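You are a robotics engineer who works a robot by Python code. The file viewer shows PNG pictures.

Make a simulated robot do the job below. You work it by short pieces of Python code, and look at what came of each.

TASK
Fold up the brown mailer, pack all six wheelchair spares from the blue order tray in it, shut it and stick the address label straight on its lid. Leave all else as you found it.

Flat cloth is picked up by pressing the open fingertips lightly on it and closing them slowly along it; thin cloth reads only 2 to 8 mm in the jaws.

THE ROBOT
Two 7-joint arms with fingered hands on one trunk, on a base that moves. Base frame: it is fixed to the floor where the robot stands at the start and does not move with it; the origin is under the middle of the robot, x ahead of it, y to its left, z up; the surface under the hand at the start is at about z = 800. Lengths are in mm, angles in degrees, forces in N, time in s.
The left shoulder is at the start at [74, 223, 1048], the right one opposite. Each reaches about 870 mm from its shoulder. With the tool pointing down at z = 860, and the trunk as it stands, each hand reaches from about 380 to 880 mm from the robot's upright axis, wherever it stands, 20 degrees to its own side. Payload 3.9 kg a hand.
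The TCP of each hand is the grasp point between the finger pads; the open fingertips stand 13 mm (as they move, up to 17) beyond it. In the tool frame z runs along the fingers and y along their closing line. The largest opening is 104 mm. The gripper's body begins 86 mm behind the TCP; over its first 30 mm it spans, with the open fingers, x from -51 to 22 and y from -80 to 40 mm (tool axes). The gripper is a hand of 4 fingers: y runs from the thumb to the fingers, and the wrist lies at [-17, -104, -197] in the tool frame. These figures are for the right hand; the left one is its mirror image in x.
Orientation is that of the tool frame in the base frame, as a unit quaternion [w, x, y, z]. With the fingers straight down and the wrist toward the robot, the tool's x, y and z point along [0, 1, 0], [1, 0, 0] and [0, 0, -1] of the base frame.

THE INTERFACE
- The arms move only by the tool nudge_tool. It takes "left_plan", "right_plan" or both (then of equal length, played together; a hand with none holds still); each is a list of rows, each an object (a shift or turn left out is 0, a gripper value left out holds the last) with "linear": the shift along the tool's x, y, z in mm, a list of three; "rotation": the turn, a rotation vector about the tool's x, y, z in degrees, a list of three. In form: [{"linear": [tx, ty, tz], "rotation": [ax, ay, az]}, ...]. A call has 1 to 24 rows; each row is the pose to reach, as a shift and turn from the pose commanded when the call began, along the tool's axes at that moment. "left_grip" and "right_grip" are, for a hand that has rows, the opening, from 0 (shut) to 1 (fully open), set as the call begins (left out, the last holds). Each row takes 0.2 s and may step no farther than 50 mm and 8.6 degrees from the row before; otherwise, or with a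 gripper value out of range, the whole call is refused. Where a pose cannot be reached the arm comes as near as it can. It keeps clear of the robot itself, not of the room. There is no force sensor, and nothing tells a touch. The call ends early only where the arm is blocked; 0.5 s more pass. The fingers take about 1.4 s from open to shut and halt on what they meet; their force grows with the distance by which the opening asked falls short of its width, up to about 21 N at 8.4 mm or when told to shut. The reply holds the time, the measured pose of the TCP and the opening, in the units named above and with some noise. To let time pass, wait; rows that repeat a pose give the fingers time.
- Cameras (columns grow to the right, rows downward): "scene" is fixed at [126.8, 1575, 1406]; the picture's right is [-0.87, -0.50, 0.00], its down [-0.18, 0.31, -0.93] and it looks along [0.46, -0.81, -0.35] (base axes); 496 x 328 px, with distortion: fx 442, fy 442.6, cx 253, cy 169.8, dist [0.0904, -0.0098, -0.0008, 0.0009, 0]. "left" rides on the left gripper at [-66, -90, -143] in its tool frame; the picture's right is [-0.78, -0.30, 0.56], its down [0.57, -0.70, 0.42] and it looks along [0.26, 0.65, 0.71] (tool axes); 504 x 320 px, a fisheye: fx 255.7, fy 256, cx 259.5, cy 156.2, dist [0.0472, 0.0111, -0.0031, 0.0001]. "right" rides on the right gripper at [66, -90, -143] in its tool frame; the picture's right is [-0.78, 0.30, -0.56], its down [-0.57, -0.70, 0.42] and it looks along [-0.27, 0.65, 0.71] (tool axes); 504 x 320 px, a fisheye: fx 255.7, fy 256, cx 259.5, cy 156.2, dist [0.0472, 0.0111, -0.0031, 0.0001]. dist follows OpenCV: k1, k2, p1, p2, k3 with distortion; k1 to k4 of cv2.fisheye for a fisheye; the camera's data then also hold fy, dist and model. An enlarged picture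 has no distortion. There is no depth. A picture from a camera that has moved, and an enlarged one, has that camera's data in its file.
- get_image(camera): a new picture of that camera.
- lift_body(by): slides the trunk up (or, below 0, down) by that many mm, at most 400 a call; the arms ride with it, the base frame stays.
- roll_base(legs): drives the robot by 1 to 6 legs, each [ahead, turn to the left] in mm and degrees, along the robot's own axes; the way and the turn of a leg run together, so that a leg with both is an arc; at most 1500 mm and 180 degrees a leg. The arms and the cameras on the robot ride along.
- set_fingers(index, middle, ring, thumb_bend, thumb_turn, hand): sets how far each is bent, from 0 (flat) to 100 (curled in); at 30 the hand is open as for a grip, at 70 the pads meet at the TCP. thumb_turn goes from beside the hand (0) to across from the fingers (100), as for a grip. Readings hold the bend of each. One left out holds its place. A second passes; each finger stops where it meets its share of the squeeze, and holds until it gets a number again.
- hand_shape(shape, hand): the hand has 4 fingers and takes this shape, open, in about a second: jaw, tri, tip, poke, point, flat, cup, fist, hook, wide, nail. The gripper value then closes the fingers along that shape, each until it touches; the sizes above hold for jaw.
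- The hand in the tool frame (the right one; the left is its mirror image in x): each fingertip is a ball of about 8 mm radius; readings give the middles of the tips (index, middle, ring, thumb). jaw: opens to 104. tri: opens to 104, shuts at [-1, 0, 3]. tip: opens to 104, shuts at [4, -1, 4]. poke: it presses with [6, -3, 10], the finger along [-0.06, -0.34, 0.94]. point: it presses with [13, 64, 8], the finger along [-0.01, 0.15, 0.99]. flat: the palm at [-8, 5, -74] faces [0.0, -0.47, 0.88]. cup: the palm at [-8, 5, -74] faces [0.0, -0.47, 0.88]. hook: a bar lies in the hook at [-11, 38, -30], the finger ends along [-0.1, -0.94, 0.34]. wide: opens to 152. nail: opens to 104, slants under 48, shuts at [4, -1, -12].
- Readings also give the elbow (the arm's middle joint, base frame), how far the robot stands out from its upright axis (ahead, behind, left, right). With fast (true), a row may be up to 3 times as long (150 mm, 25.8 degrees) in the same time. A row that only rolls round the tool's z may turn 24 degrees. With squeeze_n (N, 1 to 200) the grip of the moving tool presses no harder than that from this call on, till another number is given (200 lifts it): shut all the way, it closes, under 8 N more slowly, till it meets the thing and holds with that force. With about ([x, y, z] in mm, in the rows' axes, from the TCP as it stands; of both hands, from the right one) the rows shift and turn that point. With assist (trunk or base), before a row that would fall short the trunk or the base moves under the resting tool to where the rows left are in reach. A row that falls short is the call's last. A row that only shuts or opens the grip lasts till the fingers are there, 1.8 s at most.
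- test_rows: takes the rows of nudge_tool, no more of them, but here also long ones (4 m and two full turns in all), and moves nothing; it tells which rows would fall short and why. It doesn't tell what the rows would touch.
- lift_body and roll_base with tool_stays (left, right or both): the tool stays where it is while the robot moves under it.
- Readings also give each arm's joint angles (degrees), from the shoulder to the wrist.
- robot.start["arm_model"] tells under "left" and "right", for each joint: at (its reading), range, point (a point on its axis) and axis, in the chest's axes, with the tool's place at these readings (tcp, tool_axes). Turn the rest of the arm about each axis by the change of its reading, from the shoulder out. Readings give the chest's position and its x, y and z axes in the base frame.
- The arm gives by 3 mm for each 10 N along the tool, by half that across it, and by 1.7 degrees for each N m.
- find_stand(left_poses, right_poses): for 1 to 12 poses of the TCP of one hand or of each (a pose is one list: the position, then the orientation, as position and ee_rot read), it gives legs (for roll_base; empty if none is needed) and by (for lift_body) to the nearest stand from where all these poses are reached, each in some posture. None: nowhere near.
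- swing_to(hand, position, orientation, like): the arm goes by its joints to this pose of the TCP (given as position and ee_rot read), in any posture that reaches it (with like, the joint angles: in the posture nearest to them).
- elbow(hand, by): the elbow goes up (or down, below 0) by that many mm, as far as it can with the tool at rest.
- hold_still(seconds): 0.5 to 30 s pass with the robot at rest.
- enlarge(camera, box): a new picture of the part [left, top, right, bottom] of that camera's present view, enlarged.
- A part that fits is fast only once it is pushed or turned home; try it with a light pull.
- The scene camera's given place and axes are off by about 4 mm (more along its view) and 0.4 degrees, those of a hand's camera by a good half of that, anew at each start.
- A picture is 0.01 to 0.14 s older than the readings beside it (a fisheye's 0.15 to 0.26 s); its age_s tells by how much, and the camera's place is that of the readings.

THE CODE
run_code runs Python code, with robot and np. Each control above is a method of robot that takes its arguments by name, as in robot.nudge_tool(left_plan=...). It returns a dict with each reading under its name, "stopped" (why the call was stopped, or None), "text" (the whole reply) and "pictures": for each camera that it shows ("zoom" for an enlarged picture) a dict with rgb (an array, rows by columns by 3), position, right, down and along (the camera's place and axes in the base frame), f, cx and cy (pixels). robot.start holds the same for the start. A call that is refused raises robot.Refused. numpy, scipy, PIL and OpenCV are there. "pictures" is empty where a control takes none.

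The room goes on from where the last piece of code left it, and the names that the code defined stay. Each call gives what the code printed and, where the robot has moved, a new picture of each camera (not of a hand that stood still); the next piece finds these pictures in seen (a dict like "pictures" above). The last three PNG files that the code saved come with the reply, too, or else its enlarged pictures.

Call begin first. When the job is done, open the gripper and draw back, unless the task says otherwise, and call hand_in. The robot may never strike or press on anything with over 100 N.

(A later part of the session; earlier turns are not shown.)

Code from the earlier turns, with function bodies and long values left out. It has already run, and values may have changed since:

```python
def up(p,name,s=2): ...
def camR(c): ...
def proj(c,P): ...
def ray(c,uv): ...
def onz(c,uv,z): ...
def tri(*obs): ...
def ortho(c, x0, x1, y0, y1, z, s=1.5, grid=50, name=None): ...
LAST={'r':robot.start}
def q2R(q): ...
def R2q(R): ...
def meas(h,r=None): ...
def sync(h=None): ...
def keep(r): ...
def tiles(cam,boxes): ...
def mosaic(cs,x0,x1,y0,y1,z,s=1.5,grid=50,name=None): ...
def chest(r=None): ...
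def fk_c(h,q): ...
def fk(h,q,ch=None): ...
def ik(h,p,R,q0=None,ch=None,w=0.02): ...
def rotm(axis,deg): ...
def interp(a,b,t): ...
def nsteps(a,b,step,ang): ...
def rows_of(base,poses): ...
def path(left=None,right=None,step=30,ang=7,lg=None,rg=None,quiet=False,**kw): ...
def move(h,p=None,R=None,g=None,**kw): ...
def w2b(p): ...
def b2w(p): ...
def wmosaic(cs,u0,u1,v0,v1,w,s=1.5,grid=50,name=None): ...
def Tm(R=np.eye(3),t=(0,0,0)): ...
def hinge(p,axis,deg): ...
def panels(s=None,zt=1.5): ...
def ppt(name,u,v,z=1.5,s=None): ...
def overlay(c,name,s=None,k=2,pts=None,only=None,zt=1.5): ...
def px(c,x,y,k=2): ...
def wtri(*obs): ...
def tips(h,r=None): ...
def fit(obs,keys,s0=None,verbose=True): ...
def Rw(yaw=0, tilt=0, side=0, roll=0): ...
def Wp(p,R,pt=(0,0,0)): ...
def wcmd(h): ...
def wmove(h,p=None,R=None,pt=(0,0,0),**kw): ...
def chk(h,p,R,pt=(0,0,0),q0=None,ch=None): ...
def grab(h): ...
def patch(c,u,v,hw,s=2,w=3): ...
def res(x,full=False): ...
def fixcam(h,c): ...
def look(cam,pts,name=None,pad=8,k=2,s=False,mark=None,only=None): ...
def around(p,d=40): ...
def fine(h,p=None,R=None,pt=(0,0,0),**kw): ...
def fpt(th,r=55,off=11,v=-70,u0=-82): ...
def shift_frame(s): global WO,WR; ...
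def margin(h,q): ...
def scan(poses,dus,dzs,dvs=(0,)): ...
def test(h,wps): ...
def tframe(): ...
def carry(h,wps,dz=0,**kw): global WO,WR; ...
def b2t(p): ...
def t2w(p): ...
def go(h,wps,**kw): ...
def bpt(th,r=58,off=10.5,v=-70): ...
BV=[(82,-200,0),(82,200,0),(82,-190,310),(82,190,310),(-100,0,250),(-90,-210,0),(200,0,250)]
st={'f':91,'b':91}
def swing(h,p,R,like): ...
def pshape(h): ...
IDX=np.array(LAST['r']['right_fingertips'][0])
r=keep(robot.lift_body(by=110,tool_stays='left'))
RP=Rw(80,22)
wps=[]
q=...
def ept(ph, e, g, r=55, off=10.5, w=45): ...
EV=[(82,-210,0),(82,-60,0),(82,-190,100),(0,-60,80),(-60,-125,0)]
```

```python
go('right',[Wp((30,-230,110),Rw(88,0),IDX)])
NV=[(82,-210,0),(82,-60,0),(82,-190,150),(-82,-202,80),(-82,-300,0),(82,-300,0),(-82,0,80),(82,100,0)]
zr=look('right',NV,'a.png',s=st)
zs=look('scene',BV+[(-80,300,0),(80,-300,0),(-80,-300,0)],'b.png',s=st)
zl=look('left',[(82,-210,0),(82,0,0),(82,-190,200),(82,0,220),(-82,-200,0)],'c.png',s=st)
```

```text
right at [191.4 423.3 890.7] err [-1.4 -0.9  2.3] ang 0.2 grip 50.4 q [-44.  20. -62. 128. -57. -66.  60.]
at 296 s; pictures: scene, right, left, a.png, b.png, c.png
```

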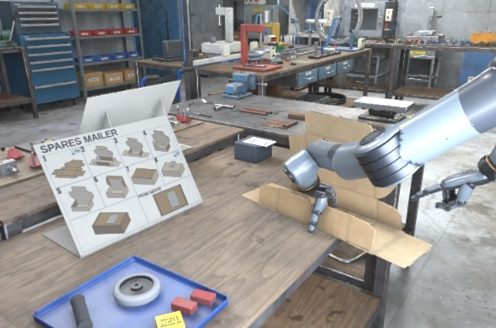

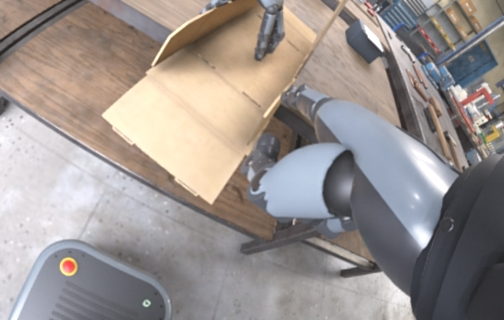

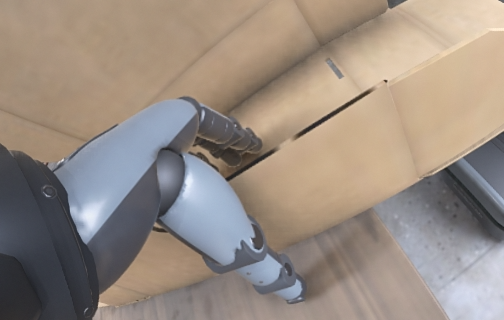

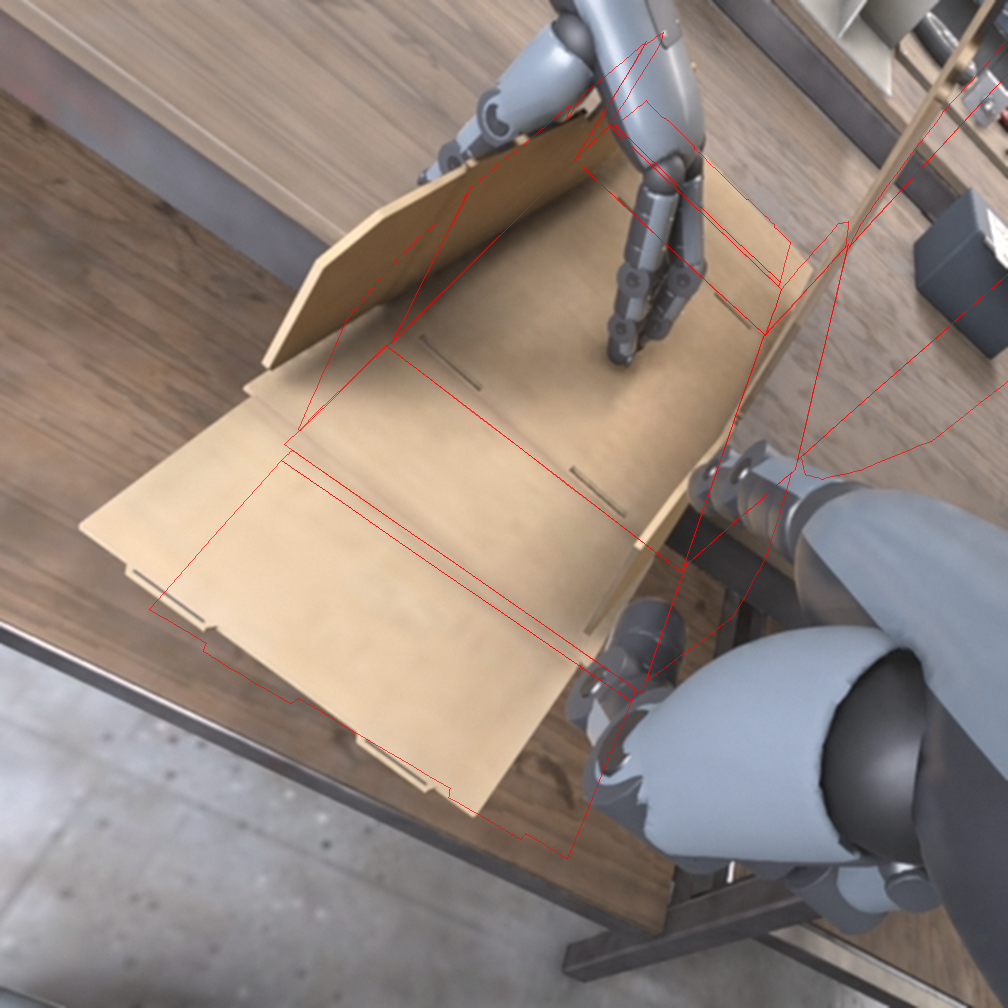

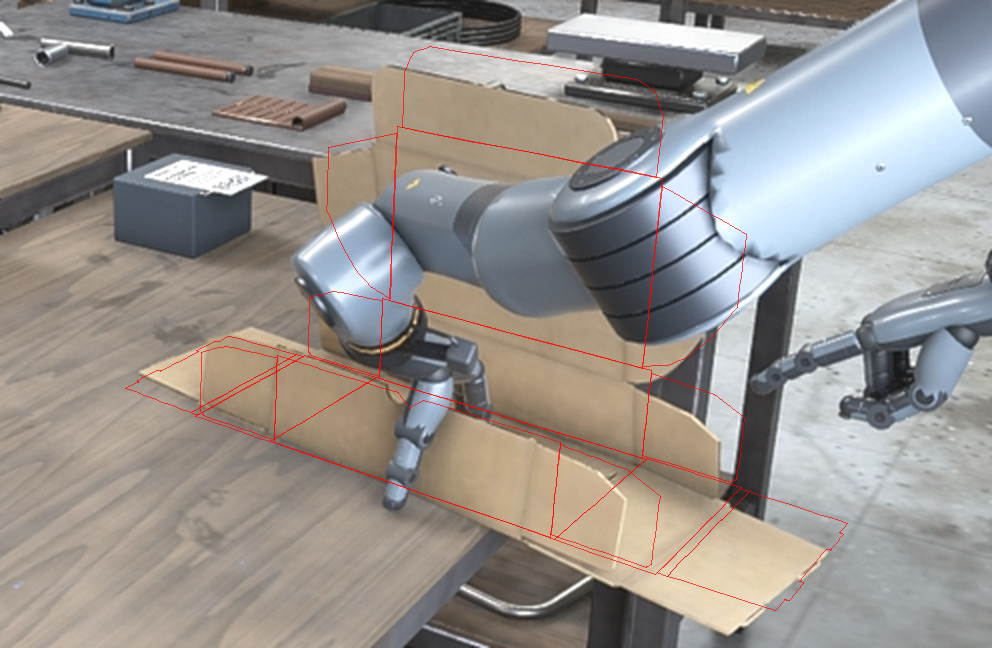

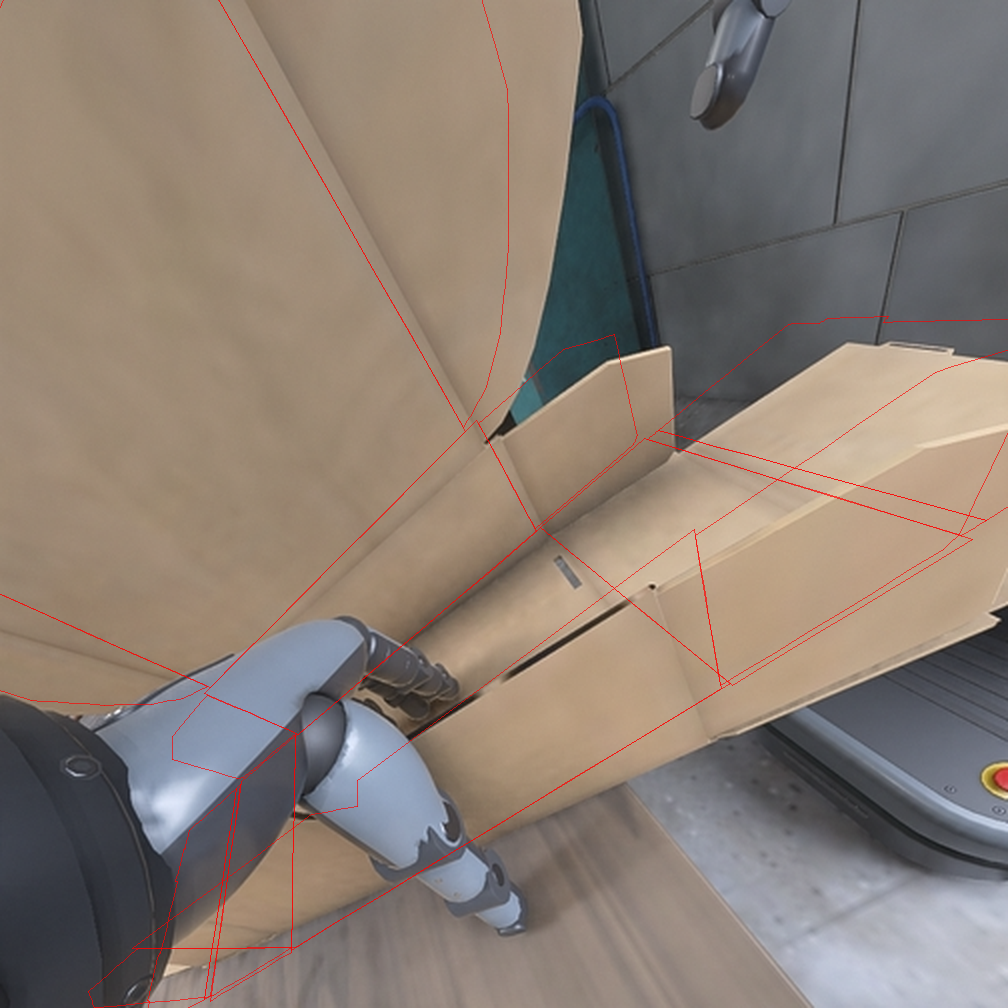

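```python
o=[(zr,79,526,'ir',-77,-290,3),(zr,473,815,'ir',77,-290,3),(zr,243,388,'sr',-83,-207,3),(zr,420,337,'base',-60,-121.5,3),(zr,481,388,'base',-27,-121.5,3),(zr,571,468,'base',27,-121.5,3),(zr,625,515,'base',60,-121.5,3),(zr,319,262,'efr',-142,-202.5,1.5),(zr,380,212,'efr',-154.5,-177,1.5),(zr,638,546,'ebr',142,-202.5,1.5),(zr,586,632,'ebr',88,-202.5,1.5),(zr,750,327,'base',60,121.5,3),(zr,715,295,'base',27,121.5,3),
(zs,140,372,'il',-77,290,3),(zs,243,328,'il',77,290,3),(zs,729,635,'ir',-77,-290,1.5),(zs,719,443,'ebr',142,-202.5,1.5),(zs,624,497,'efr',-142,-202.5,1.5),(zs,312,158,'dl',288.5,186,1.5),
(zl,668,347,'ebr',142,-202.5,1.5),(zl,609,362,'ebr',154.5,-177,1.5),(zl,847,343,'ir',77,-290,3),(zl,582,38,'dr',230,-186,1.5),(zl,497,437,'b',160,-125,1.5),(zl,653,587,'f',-160,-125,1.5)]
s1=fit(o,['u','v','yaw','f','b','lid','ebr','sr'],st)
st=shift_frame(s1); print(tips('left'))
```

```text
{'u': -2.9, 'v': 6.8, 'yaw': -6.1, 'f': 96.7, 'b': 102.5, 'lid': -0.5, 'ebr': 6.0, 'sr': -3.7} res [0.6 1.5 1.9 2.4 1.5 1.5 1.2 0.6 1.  0.7 1.  1.1 2.9 4.8 5.9 1.8 1.8 3.2 0.3 1.2 0.4 0.6 1.2 1.1 1.2]
box in table frame [-30.1  -3.4   0. ] yaw -99.6
[[   5.7  -30.    11.4]
 [   7.1   -8.2   11.2]
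 [   3.2   15.9   14.6]
 [-111.7  -30.7   10.1]]
at 296 s; pictures: none, as the robot has not moved
```

```python
wmove('left',wcmd('left')[0]+[0,0,20],step=10)
fine('left',(-55,20,26),Rw(0),step=15)
wmove('left',(-55,20,7),step=8); print(tips('left'),b2w(LAST['r']['left_elbow']))
RP=Rw(65,3)
def lpt(b,l,d=145,off=10.5,v=-100):
    a=np.radians(b); c=np.radians(b+l); return np.array([82+78*np.cos(a)+d*np.cos(c)-off*np.sin(c),v,1.5+78*np.sin(a)+d*np.sin(c)+off*np.cos(c)])
go('right',[Wp((-10,-200,150),Rw(75,3),IDX),Wp((-5,-170,215),RP,IDX),Wp(lpt(108,0),RP,IDX)])
go('right',[Wp(lpt(102-x,-0.8*x),RP,IDX) for x in range(0,39,3)],step=10)
print(tips('right')[0])
LV=[(82,-200,0),(82,200,0),(82,-190,310),(82,190,310),(-90,-210,0),(300,0,200),(-80,300,0),(-80,-300,0)]
z1=look('scene',LV,'a.png',s={**st,'b':66,'lid':-29})
go('right',[Wp(lpt(102-x,-0.8*x),RP,IDX) for x in (30,20,10,0,-5)],step=15)
go('right',[Wp((-5,-190,170),Rw(75,3),IDX),Wp((20,-230,110),Rw(88,0),IDX)])
zs=look('scene',LV,'b.png',s=st); zr=look('right',NV,'c.png',s=st)
```

```text
left at [512.7 476.5 824.3] err [-3.1  1.1 -1.4] ang 0.2 grip 102.9 q [ 45.  34. -63.  78.  90. -53. -59.]
left at [562.  467.2 824.7] err [ 2.6  1.3 -1. ] ang 0.2 grip 102.9 q [ 53.  22. -59.  54.  96. -62. -76.]
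left at [560.  467.3 812.9] err [0.6 1.4 6.2] ang 1.4 grip 102.4 q [ 52.  20. -58.  49.  97. -62. -80.]
[[   0.4    8.8   11.2]
 [   3.8   31.7   11.8]
 [   2.8   54.7   14. ]
 [-116.4   20.6   10.9]] [-232.8 -273.7  353.8]
Traceback (most recent call last):
  File "code51", line 8, in <module>
    go('right',[Wp((-10,-200,150),Rw(75,3),IDX),Wp((-5,-170,215),RP,IDX),Wp(lpt(108,0),RP,IDX)])
    ~~^^^^^^^^^^^^^^^^^^^^^^^^^^^^^^^^^^^^^^^^^^^^^^^^^^^^^^^^^^^^^^^^^^^^^^^^^^^^^^^^^^^^^^^^^^
  File "code38", line 4, in go
    if 'every row is in reach' not in r['text']: raise RuntimeError(r['text'])
                                                 ^^^^^^^^^^^^^^^^^^^^^^^^^^^^^
RuntimeError: right hand would fall short: row 1, 2, 3 (row 1: the arm would meet the robot's body; short by 65.0 mm and 11.0 degrees; another posture of the arm reaches the last pose; with assist the robot looks for a place from which the rows are in reach)
right fingertips at the last pose, as now bent (base frame): [[430.0, 440.0, 1014.0], [333.0, 485.0, 1040.0], [319.0, 473.0, 1045.0], [382.0, 483.0, 1013.0]]
at 301 s; pictures: scene, left
```

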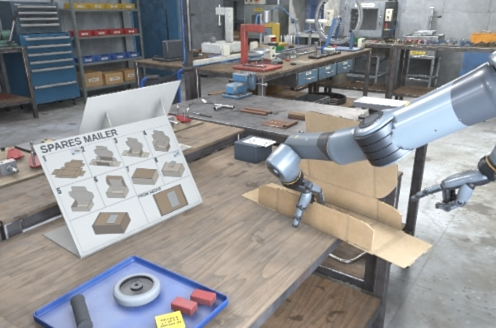

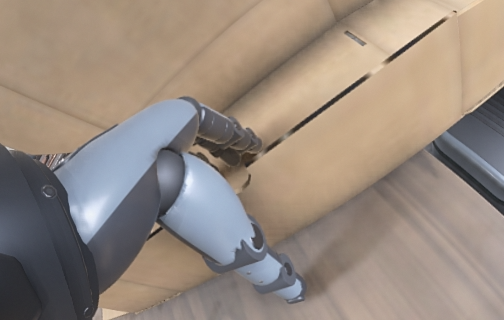

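```python
def pinch_wall(h,u=-82,v=None,yaw=0):
    v=(-5 if h=='left' else 5) if v is None else v
    p=wcmd(h)[0]; wmove(h,(p[0],p[1],45),step=15); wmove(h,(u,v,45),Rw(yaw),step=15)
    move(h,g=0,squeeze_n=18); keep(robot.hold_still(seconds=0.5)); print(LAST['r'][h+'_fingertips'])
pinch_wall('left',-80)
wmove('left',None,Rw(-5),ang=2)
carry('left',[(-20,-30,-85)],step=8,ang=2)
move('left',g=1,squeeze_n=200); keep(robot.hold_still(seconds=0.5))
wmove('left',(-62,10,40),Rw(0))
zr=look('right',NV,'a.png',s=st)
zl=look('left',[(82,-210,0),(82,0,0),(82,-190,200),(82,0,220),(-82,-200,0),(-82,-300,0)],'b.png',s=st)
```

```text
left at [559.7 467.3 843.2] err [ 0.3  1.4 -1.5] ang 0.2 grip 102.9 q [ 53.  26. -60.  59.  97. -62. -73.]
left at [542.1 497.4 843.7] err [ 0.4  0.9 -1. ] ang 0.2 grip 102.8 q [ 49.  33. -59.  69.  96. -61. -71.]
left at [542.  496.9 843.5] err [ 0.3  0.4 -1.2] ang 0.3 grip 0.1 q [ 49.  32. -59.  69.  96. -62. -71.]
[[-7.4, 4.8, 2.5], [11.0, 2.9, 4.0], [30.0, 2.6, -0.4], [0.7, -11.0, 1.8]]
left at [542.6 496.7 842.7] err [ 0.9  0.2 -2. ] ang 0.2 grip 0.1 q [ 50.  31. -59.  65.  97. -65. -77.]
left at [530.4 471.  843.6] err [ 1.5  0.5 -1.1] ang 0.4 grip 0.1 q [ 47.  35. -62.  78.  90. -53. -55.]
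left at [530.4 471.2 843.2] err [ 1.5  0.7 -1.5] ang 0.4 grip 94.1 q [ 47.  35. -62.  78.  90. -53. -55.]
left at [544.4 454.  841.8] err [0.6 1.6 2.1] ang 0.3 grip 94.1 q [ 48.  31. -63.  74.  87. -50. -49.]
at 320 s; pictures: scene, left, a.png, b.png
```

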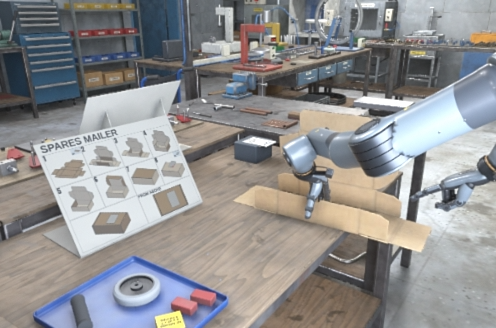

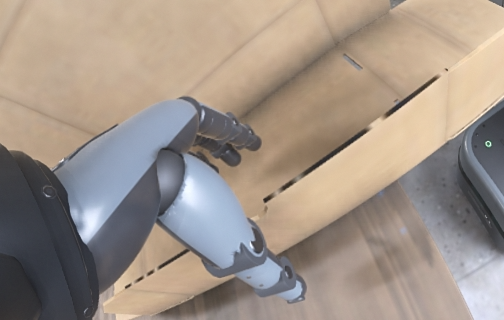

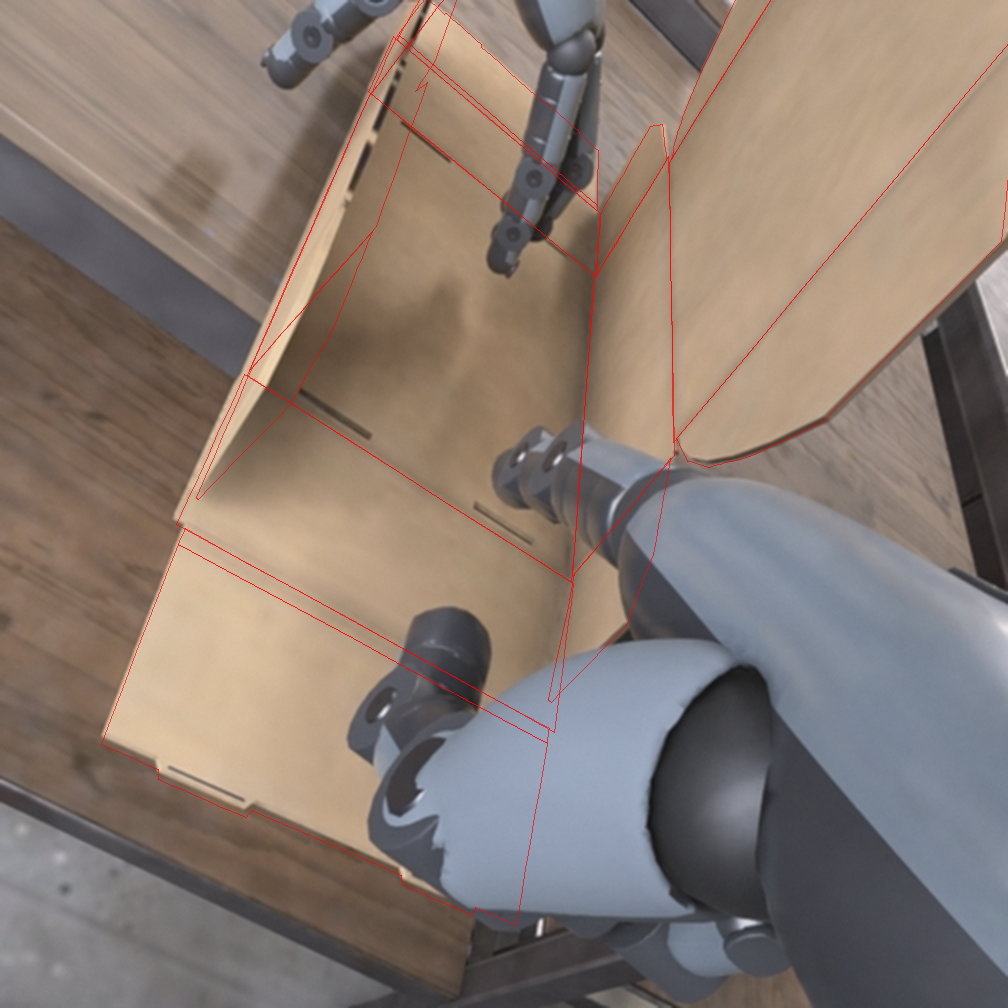

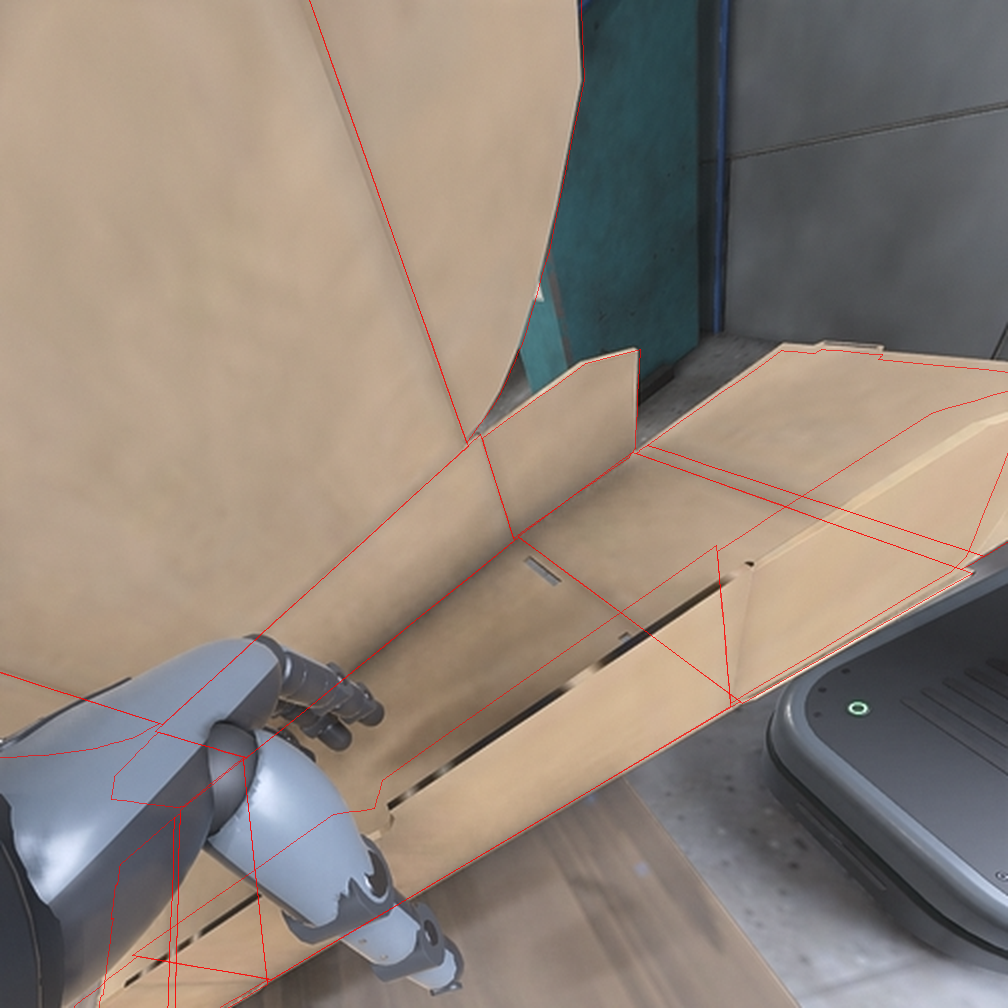

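```python
st['f']=91
move('left',g=1); fine('left',(-64,12,26),Rw(0),step=15)
wmove('left',(-64,12,7),step=8); print(tips('left'),b2w(LAST['r']['left_elbow']),b2w(chest()[0]),tips('right')[0])
RP=Rw(68,3)
go('right',[Wp((0,-230,150),Rw(80,3),IDX),Wp((-5,-170,215),RP,IDX),Wp(lpt(108,0),RP,IDX)])
go('right',[Wp(lpt(102-x,-0.8*x),RP,IDX) for x in range(0,39,3)],step=10)
print(tips('right')[0])
LV=[(82,-200,0),(82,200,0),(82,-190,310),(82,190,310),(-90,-210,0),(300,0,200),(-80,300,0),(-80,-300,0)]
z1=look('scene',LV,'a.png',s={**st,'b':66,'lid':-29})
go('right',[Wp(lpt(102-x,-0.8*x),RP,IDX) for x in (30,20,10,0,-5)],step=15)
go('right',[Wp((-5,-190,170),Rw(75,3),IDX),Wp((10,-230,120),Rw(88,0),IDX)])
zs=look('scene',LV,'b.png',s=st); zr=look('right',NV,'c.png',s=st)
```

```text
left at [544.7 453.5 841.3] err [0.9 1.1 1.6] ang 0.3 grip 94.1 q [ 48.  31. -63.  74.  87. -50. -50.]
left at [545.5 454.3 823.4] err [-0.3 -0.1 -2.3] ang 0.5 grip 94.1 q [ 48.  30. -63.  71.  87. -49. -52.]
left at [545.4 453.5 811.7] err [-0.4 -0.9  5. ] ang 1.6 grip 92.7 q [ 47.  28. -62.  68.  88. -48. -56.]
[[  -4.4   -0.9   11. ]
 [  -2.9   22.1   10.8]
 [  -4.    46.2   13.7]
 [-123.1   11.7    9.7]] [-365.  -231.6  341.8] [ -94.1 -566.5  507.3] [ -30.5 -244.2  114.9]
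Traceback (most recent call last):
  File "code53", line 6, in <module>
    go('right',[Wp((0,-230,150),Rw(80,3),IDX),Wp((-5,-170,215),RP,IDX),Wp(lpt(108,0),RP,IDX)])
    ~~^^^^^^^^^^^^^^^^^^^^^^^^^^^^^^^^^^^^^^^^^^^^^^^^^^^^^^^^^^^^^^^^^^^^^^^^^^^^^^^^^^^^^^^^
  File "code38", line 4, in go
    if 'every row is in reach' not in r['text']: raise RuntimeError(r['text'])
                                                 ^^^^^^^^^^^^^^^^^^^^^^^^^^^^^
RuntimeError: right hand would fall short: row 1, 2, 3 (row 1: the arm would meet the robot's body; short by 46.0 mm and 3.0 degrees; another posture of the arm reaches the last pose; with assist the robot looks for a place from which the rows are in reach)
right fingertips at the last pose, as now bent (base frame): [[435.0, 388.0, 1014.0], [329.0, 402.0, 1040.0], [319.0, 385.0, 1045.0], [376.0, 415.0, 1013.0]]
at 326 s; pictures: scene, left
```

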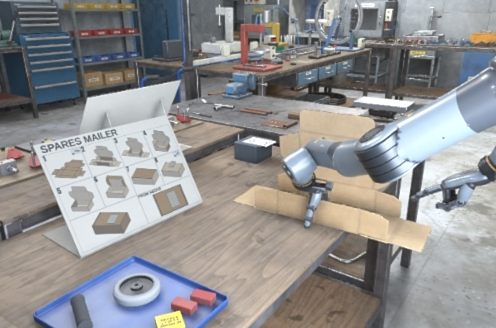

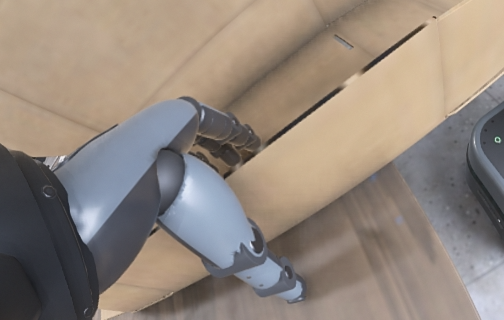

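```python
print(LAST['r']['left_fingertips'],LAST['r']['left_bend'])
go('right',[Wp((-20,-170,125),Rw(82,0),IDX)])
r=keep(robot.elbow(hand='right',by=50)); print(r['right_joint angles'],b2w(r['right_elbow']))
test('right',[Wp((-10,-130,215),RP,IDX),Wp(lpt(108,0),RP,IDX)]+[Wp(lpt(102-x,-0.8*x),RP,IDX) for x in range(0,39,6)])
```

```text
[[-12.1, 58.7, 2.2], [10.9, 60.1, 2.8], [35.0, 58.9, 0.2], [-0.4, -60.0, 0.9]] [31.0, 30.0, 30.0, 36.0, 98.0]
right at [270.4 410.6 904.5] err [0.9 1.1 1.1] ang 0.1 grip 50.4 q [-33.  12. -55. 128. -43. -71.  47.]
[22.0, 46.6, -90.0, 135.1, -15.5, -93.1, 98.5] [ 324.9 -420.3  306.7]
every row is in reach
right fingertips at the last pose, as now bent (base frame): [[433.0, 168.0, 972.0], [327.0, 182.0, 999.0], [317.0, 166.0, 1003.0], [374.0, 195.0, 972.0]]
at 333 s; pictures: scene, right
```

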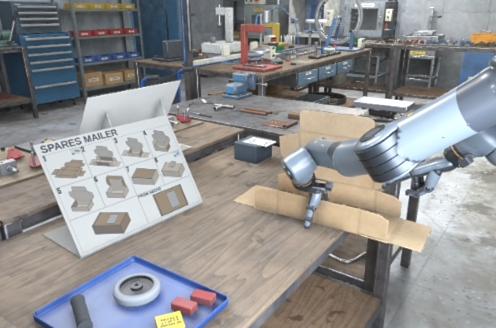

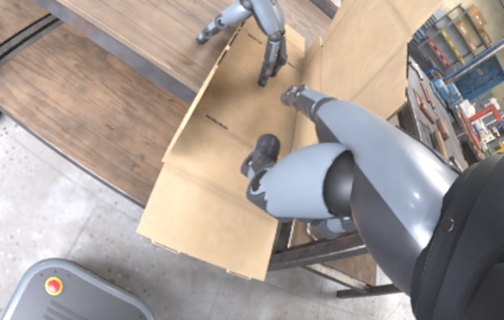

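```python
LV=[(82,-200,0),(82,200,0),(82,-190,310),(82,190,310),(-90,-210,0),(300,0,200),(-80,300,0),(-80,-300,0)]
go('right',[Wp((-10,-130,215),RP,IDX),Wp(lpt(108,0),RP,IDX)])
go('right',[Wp(lpt(102-x,-0.8*x),RP,IDX) for x in range(0,39,3)],step=10)
print(tips('right')[0])
z1=look('scene',LV,'a.png',s={**st,'b':66,'lid':-29})
go('right',[Wp(lpt(102-x,-0.8*x),RP,IDX) for x in (30,20,10,0,-5)],step=15)
go('right',[Wp((-20,-170,130),Rw(82,0),IDX)])
zs=look('scene',LV,'b.png',s=st); zl=look('left',[(82,-210,0),(82,0,0),(82,-190,200),(82,0,220),(-82,-200,0),(-82,-300,0)],'c.png',s=st)
```

```text
right at [341.3 409.1 983.9] err [-1.4  1.  -0. ] ang 0.1 grip 50.4 q [  20.   32.  -71.  134.  -11. -110.   90.]
right at [341.  188.8 943.4] err [0.3 0.4 1. ] ang 0.2 grip 48.9 q [-22.  52. -27. 139.  -6. -72.  67.]
[223.3 -98.7 170.5]
right at [342.1 413.9 981.9] err [-0.6  0.1  0.6] ang 0.2 grip 50.7 q [   7.   22.  -64.  130.  -25. -107.   75.]
right at [269.  410.8 907.6] err [-0.5  1.3 -0.8] ang 0.3 grip 50.7 q [ -3.  37. -72. 133. -27. -88.  77.]
at 354 s; pictures: scene, right, a.png, b.png, c.png
```

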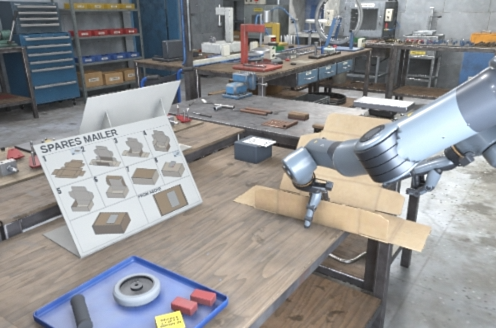

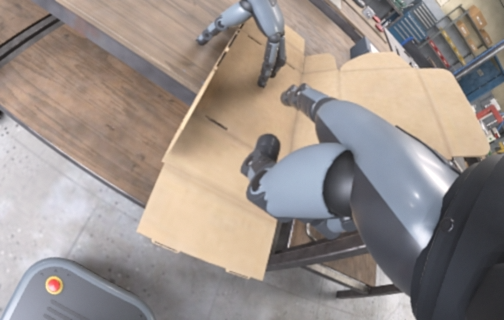

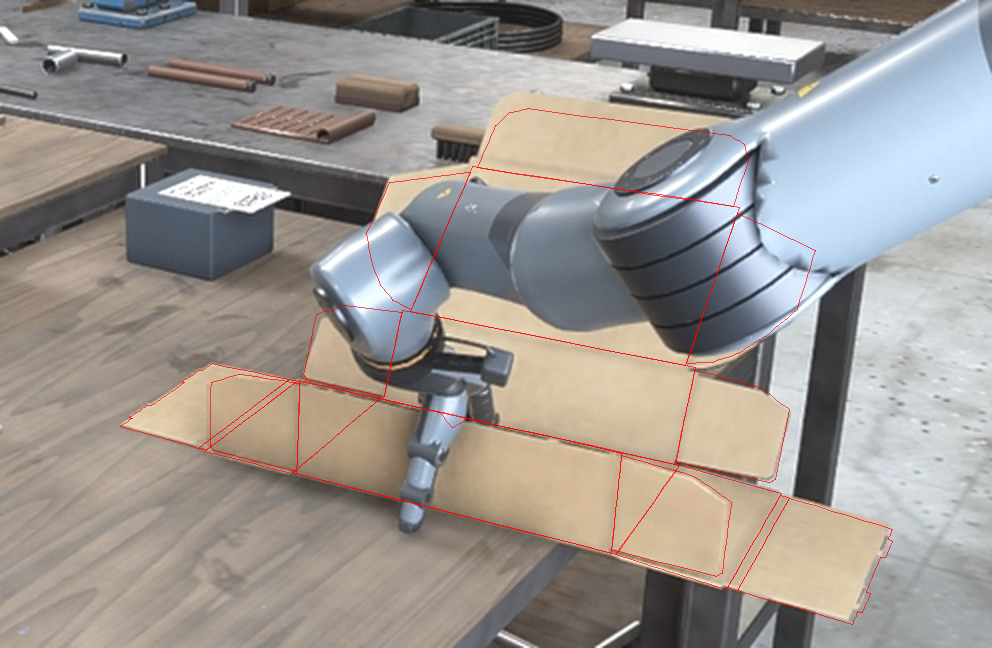

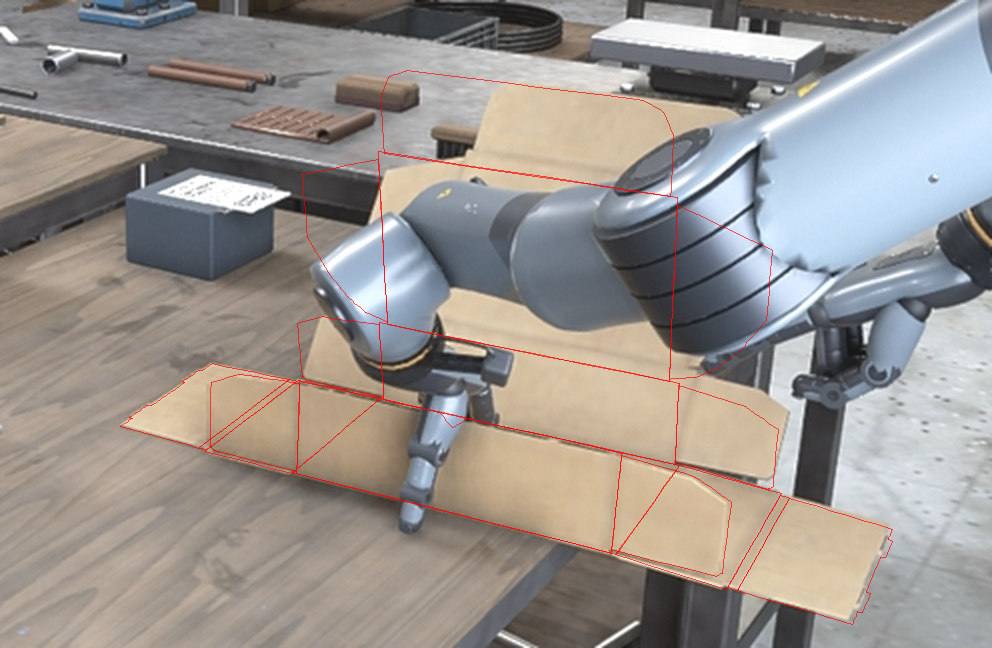

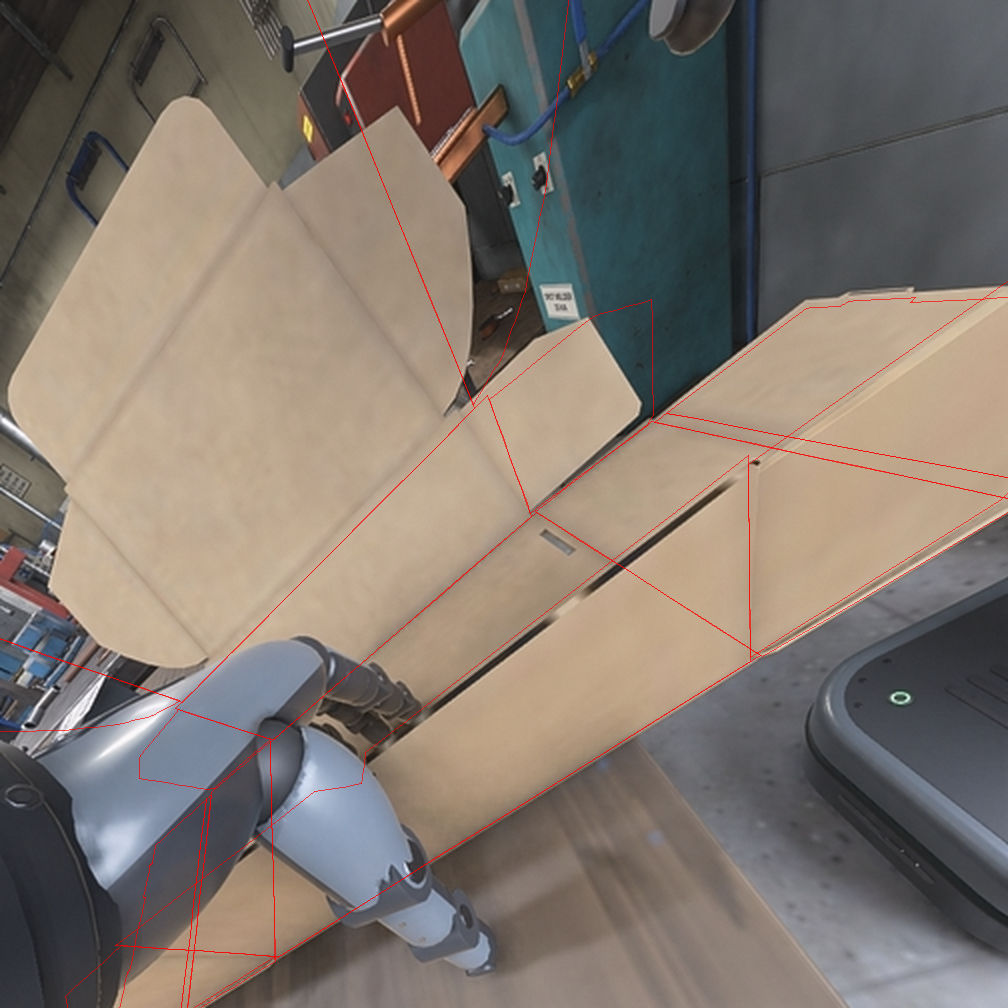

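```python
o=[(zl,590,319,'ebr',142,-202.5,3),(zl,534,338,'ebr',154.5,-177,3),(zl,640,404,'ebr',88,-202.5,3),(zl,397,107,'dr',288.5,-186,3),(zl,465,207,'dr',230,-186,3),(zl,275,182,'lid',319.5,-117.5,3),(zl,66,490,'lid',319.5,117.5,3),(zl,545,531,'base',60,-121.5,3),(zl,572,552,'base',27,-121.5,3),(zl,755,463,'f',-160,-125,1.5),
(zs,383,171,'dl',288.5,186,3),(zs,789,413,'ebr',142,-202.5,1.5),(zs,122,426,'il',-77,290,3),(zs,212,364,'il',77,290,3),(zs,852,621,'ir',-77,-290,1.5),(zs,890,528,'ir',77,-290,1.5)]
st=shift_frame(fit(o,['u','v','yaw','f','b','lid','ebr','sr'],{**st,'b':60}))
def earpt(n,ph,h=25,r=62,off=10.5,s=None):
    e=1 if n[1]=='b' else -1; g=1 if n[2]=='l' else -1
    return ppt(n,e*(82+h),g*(124.5+r),1.5-off,{**(s or st),n:ph})
for t in (0,45,90,128): print(earpt('ebr',t))
RE=Rw(100,8)
go('right',[Wp((30,-228,75),Rw(95,8),IDX),Wp((120,-228,45),RE,IDX),Wp((122,-188,12),RE,IDX)]); fine('right')
go('right',[Wp(earpt('ebr',t),RE,IDX) for t in range(-6,61,6)],step=10)
print(tips('right')[0])
z1=look('left',EV+[(140,-202,70)],'a.png',s={**st,'ebr':60})
```

```text
{'u': -1.0, 'v': 0.7, 'yaw': 0.2, 'f': 89.5, 'b': 54.8, 'lid': -5.8, 'ebr': 2.8, 'sr': -3.2} res [1.1 0.5 1.7 0.7 0.3 0.2 0.9 1.5 0.2 0.6 2.2 2.3 2.6 1.6 0.8 1.2]
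box in table frame [-19.4 -28.9   0. ] yaw -84.8
[ 105.  -186.5   15.9]
[  66.7 -175.8   42.9]
[  45.7 -135.    57.7]
[ 51.2 -94.6  53.8]
right at [261.5 239.5 777.4] err [ 0.8  0.  -0.3] ang 0.3 grip 50.7 q [ -7.  71. -66. 111. -53. -32. 111.]
right at [261.3 240.  779.5] err [0.6 0.5 1.8] ang 0.5 grip 50.7 q [ -7.  70. -66. 111. -53. -33. 111.]
right at [284.7 304.3 816.9] err [ 0.3 -0.2  1.3] ang 0.4 grip 49.1 q [ -1.  65. -72. 120. -38. -45.  94.]
[  57.2 -162.6   51.8]
at 365 s; pictures: scene, right, a.png
```

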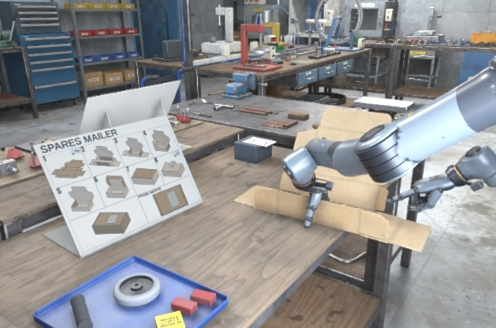

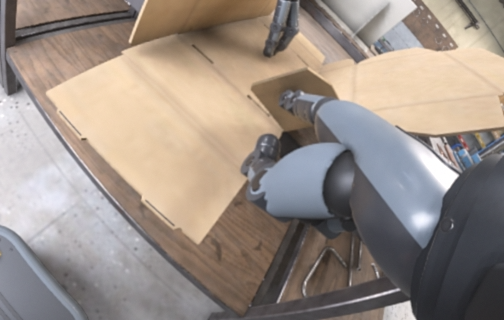

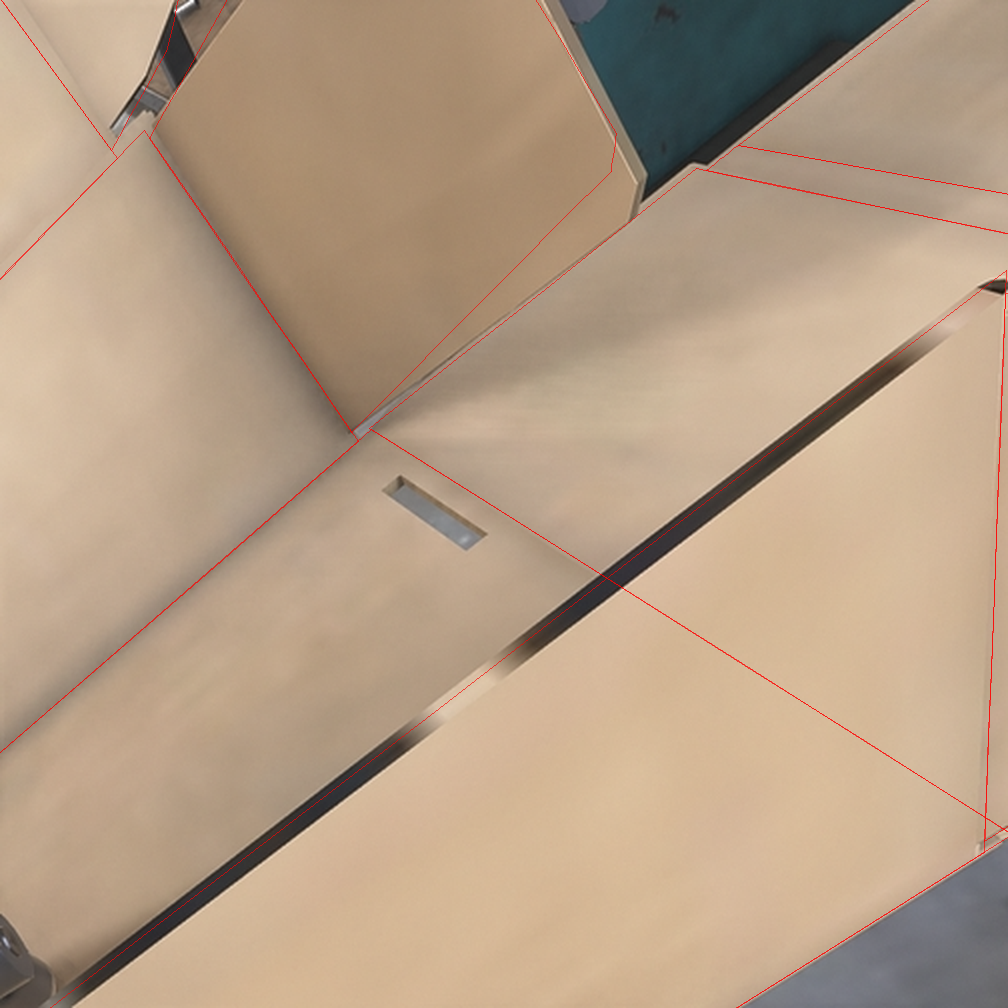

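```python
go('right',[Wp(earpt('ebr',t,off=9),RE,IDX) for t in range(66,133,6)],step=10)
print(tips('right')[0])
EV2=[(82,-180,0),(82,-60,0),(130,-125,110),(20,-60,100),(0,-125,0),(40,-180,90)]
z1=look('left',EV2,'a.png',s={**st,'ebr':128})
go('right',[Wp(earpt('ebr',t,off=12),RE,IDX) for t in (115,100,85,70)]+[Wp((50,-200,70),RE,IDX)],step=15)
z2=look('left',EV2,'b.png',s={**st,'ebr':90})
```

```text
right at [359.6 307.5 818.5] err [0.3 0.4 0.8] ang 0.3 grip 51.3 q [  9.  60. -71. 115. -25. -44.  87.]
[ 53.2 -87.8  59.1]
right at [248.5 311.3 837.5] err [-0.6 -0.2  1.8] ang 0.5 grip 50.5 q [ -6.  68. -72. 126. -43. -48.  95.]
at 376 s; pictures: scene, right, a.png, b.png
```

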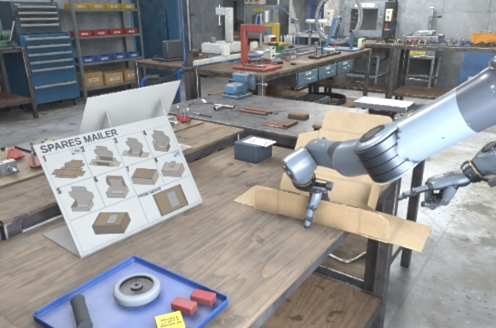

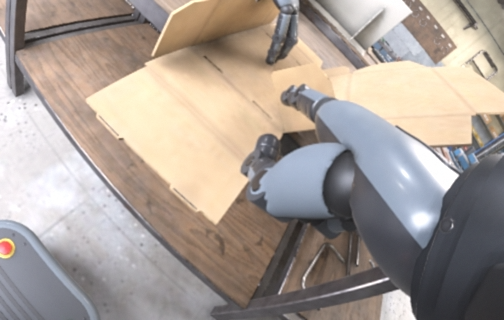

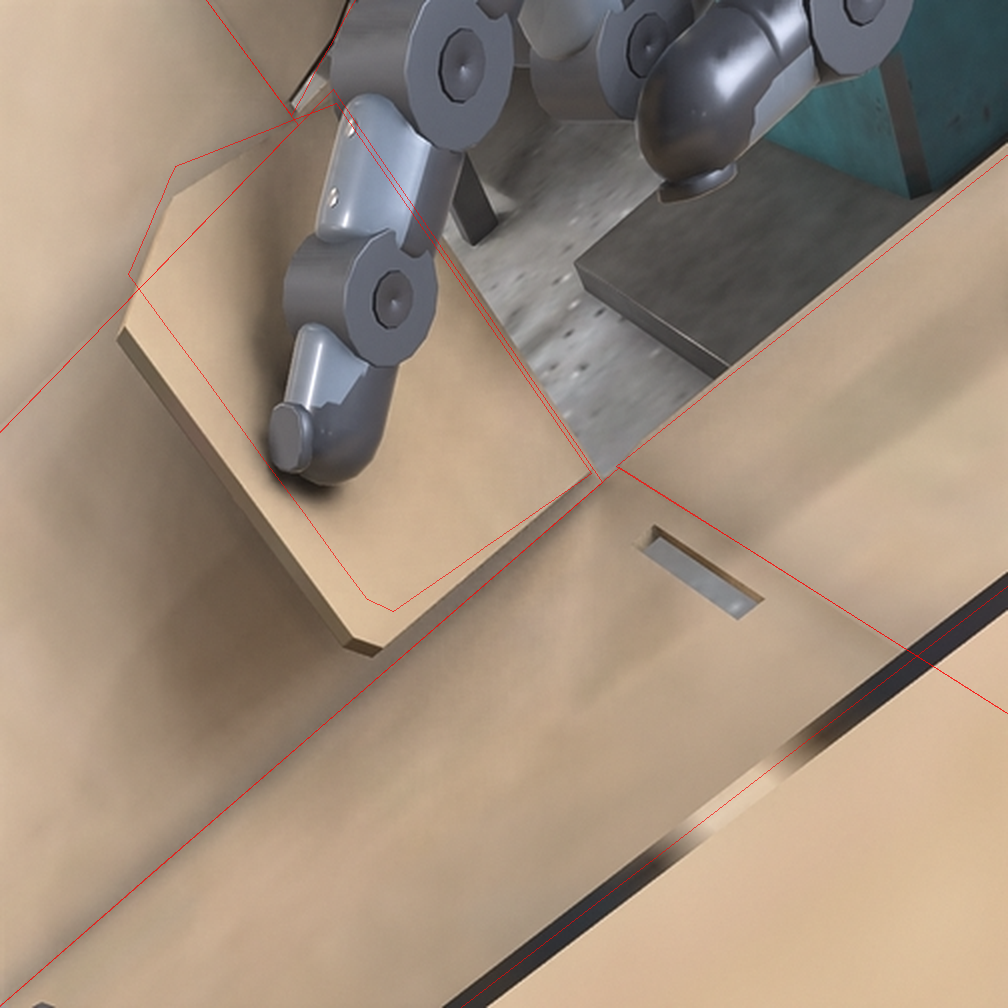

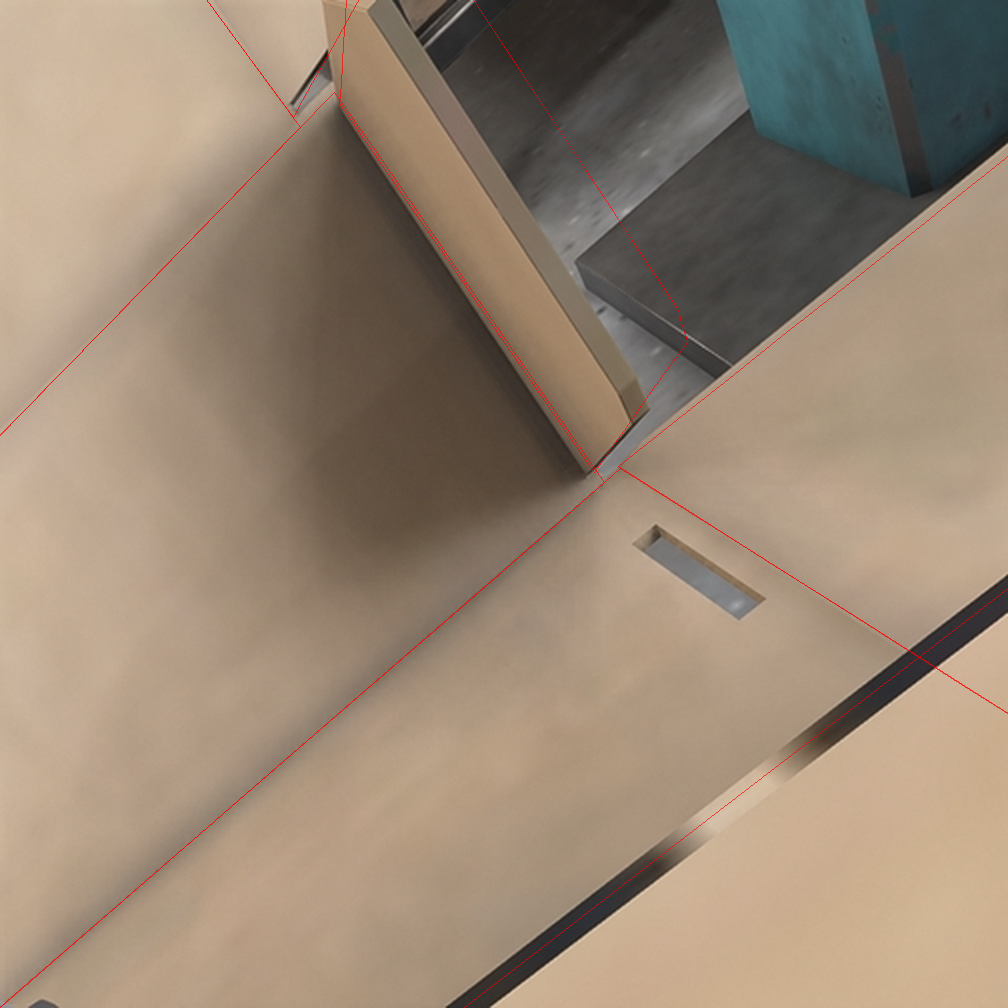

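```python
st=fit([(z2,637,385,'ebr',88,-202.5,1.5),(z2,640,416,'ebr',84.5,-199,1.5)],['ebr'],{**st,'ebr':95})
RE=Rw(95,-7)
go('right',[Wp((0,-232,75),RE,IDX),Wp((-108,-232,60),RE,IDX),Wp((-106,-190,21),RE,IDX)]); fine('right')
go('right',[Wp(earpt('efr',t,h=19,r=65),Rw(95-t*0.16,-7),IDX) for t in range(-6,43,6)],step=10)
print(tips('right'))
EF=[(-82,-205,0),(-82,-205,70),(-82,-100,80),(0,-125,0),(-82,-100,0)]
z1=look('left',EF,'a.png',s={**st,'efr':42})
```

```text
{'ebr': 96.5} res [3.6 3. ]
right at [253.5 474.7 810.4] err [ 1.8  0.2 -0.4] ang 0.6 grip 50.5 q [  6.  31. -81. 115. -18. -78.  78.]
right at [250.2 472.3 810.1] err [-1.5 -2.2 -0.7] ang 0.5 grip 50.5 q [  6.  32. -81. 115. -19. -77.  77.]
right at [258.3 424.8 811.7] err [-1.1 -1.2  1.1] ang 0.5 grip 51.8 q [  3.  38. -77. 119. -19. -76.  80.]
[[ -46.2 -176.1   26. ]
 [ -20.3 -276.2   68.3]
 [  -2.1 -279.4   74. ]
 [ -50.2 -241.4   35.7]]
at 386 s; pictures: scene, right, a.png
```

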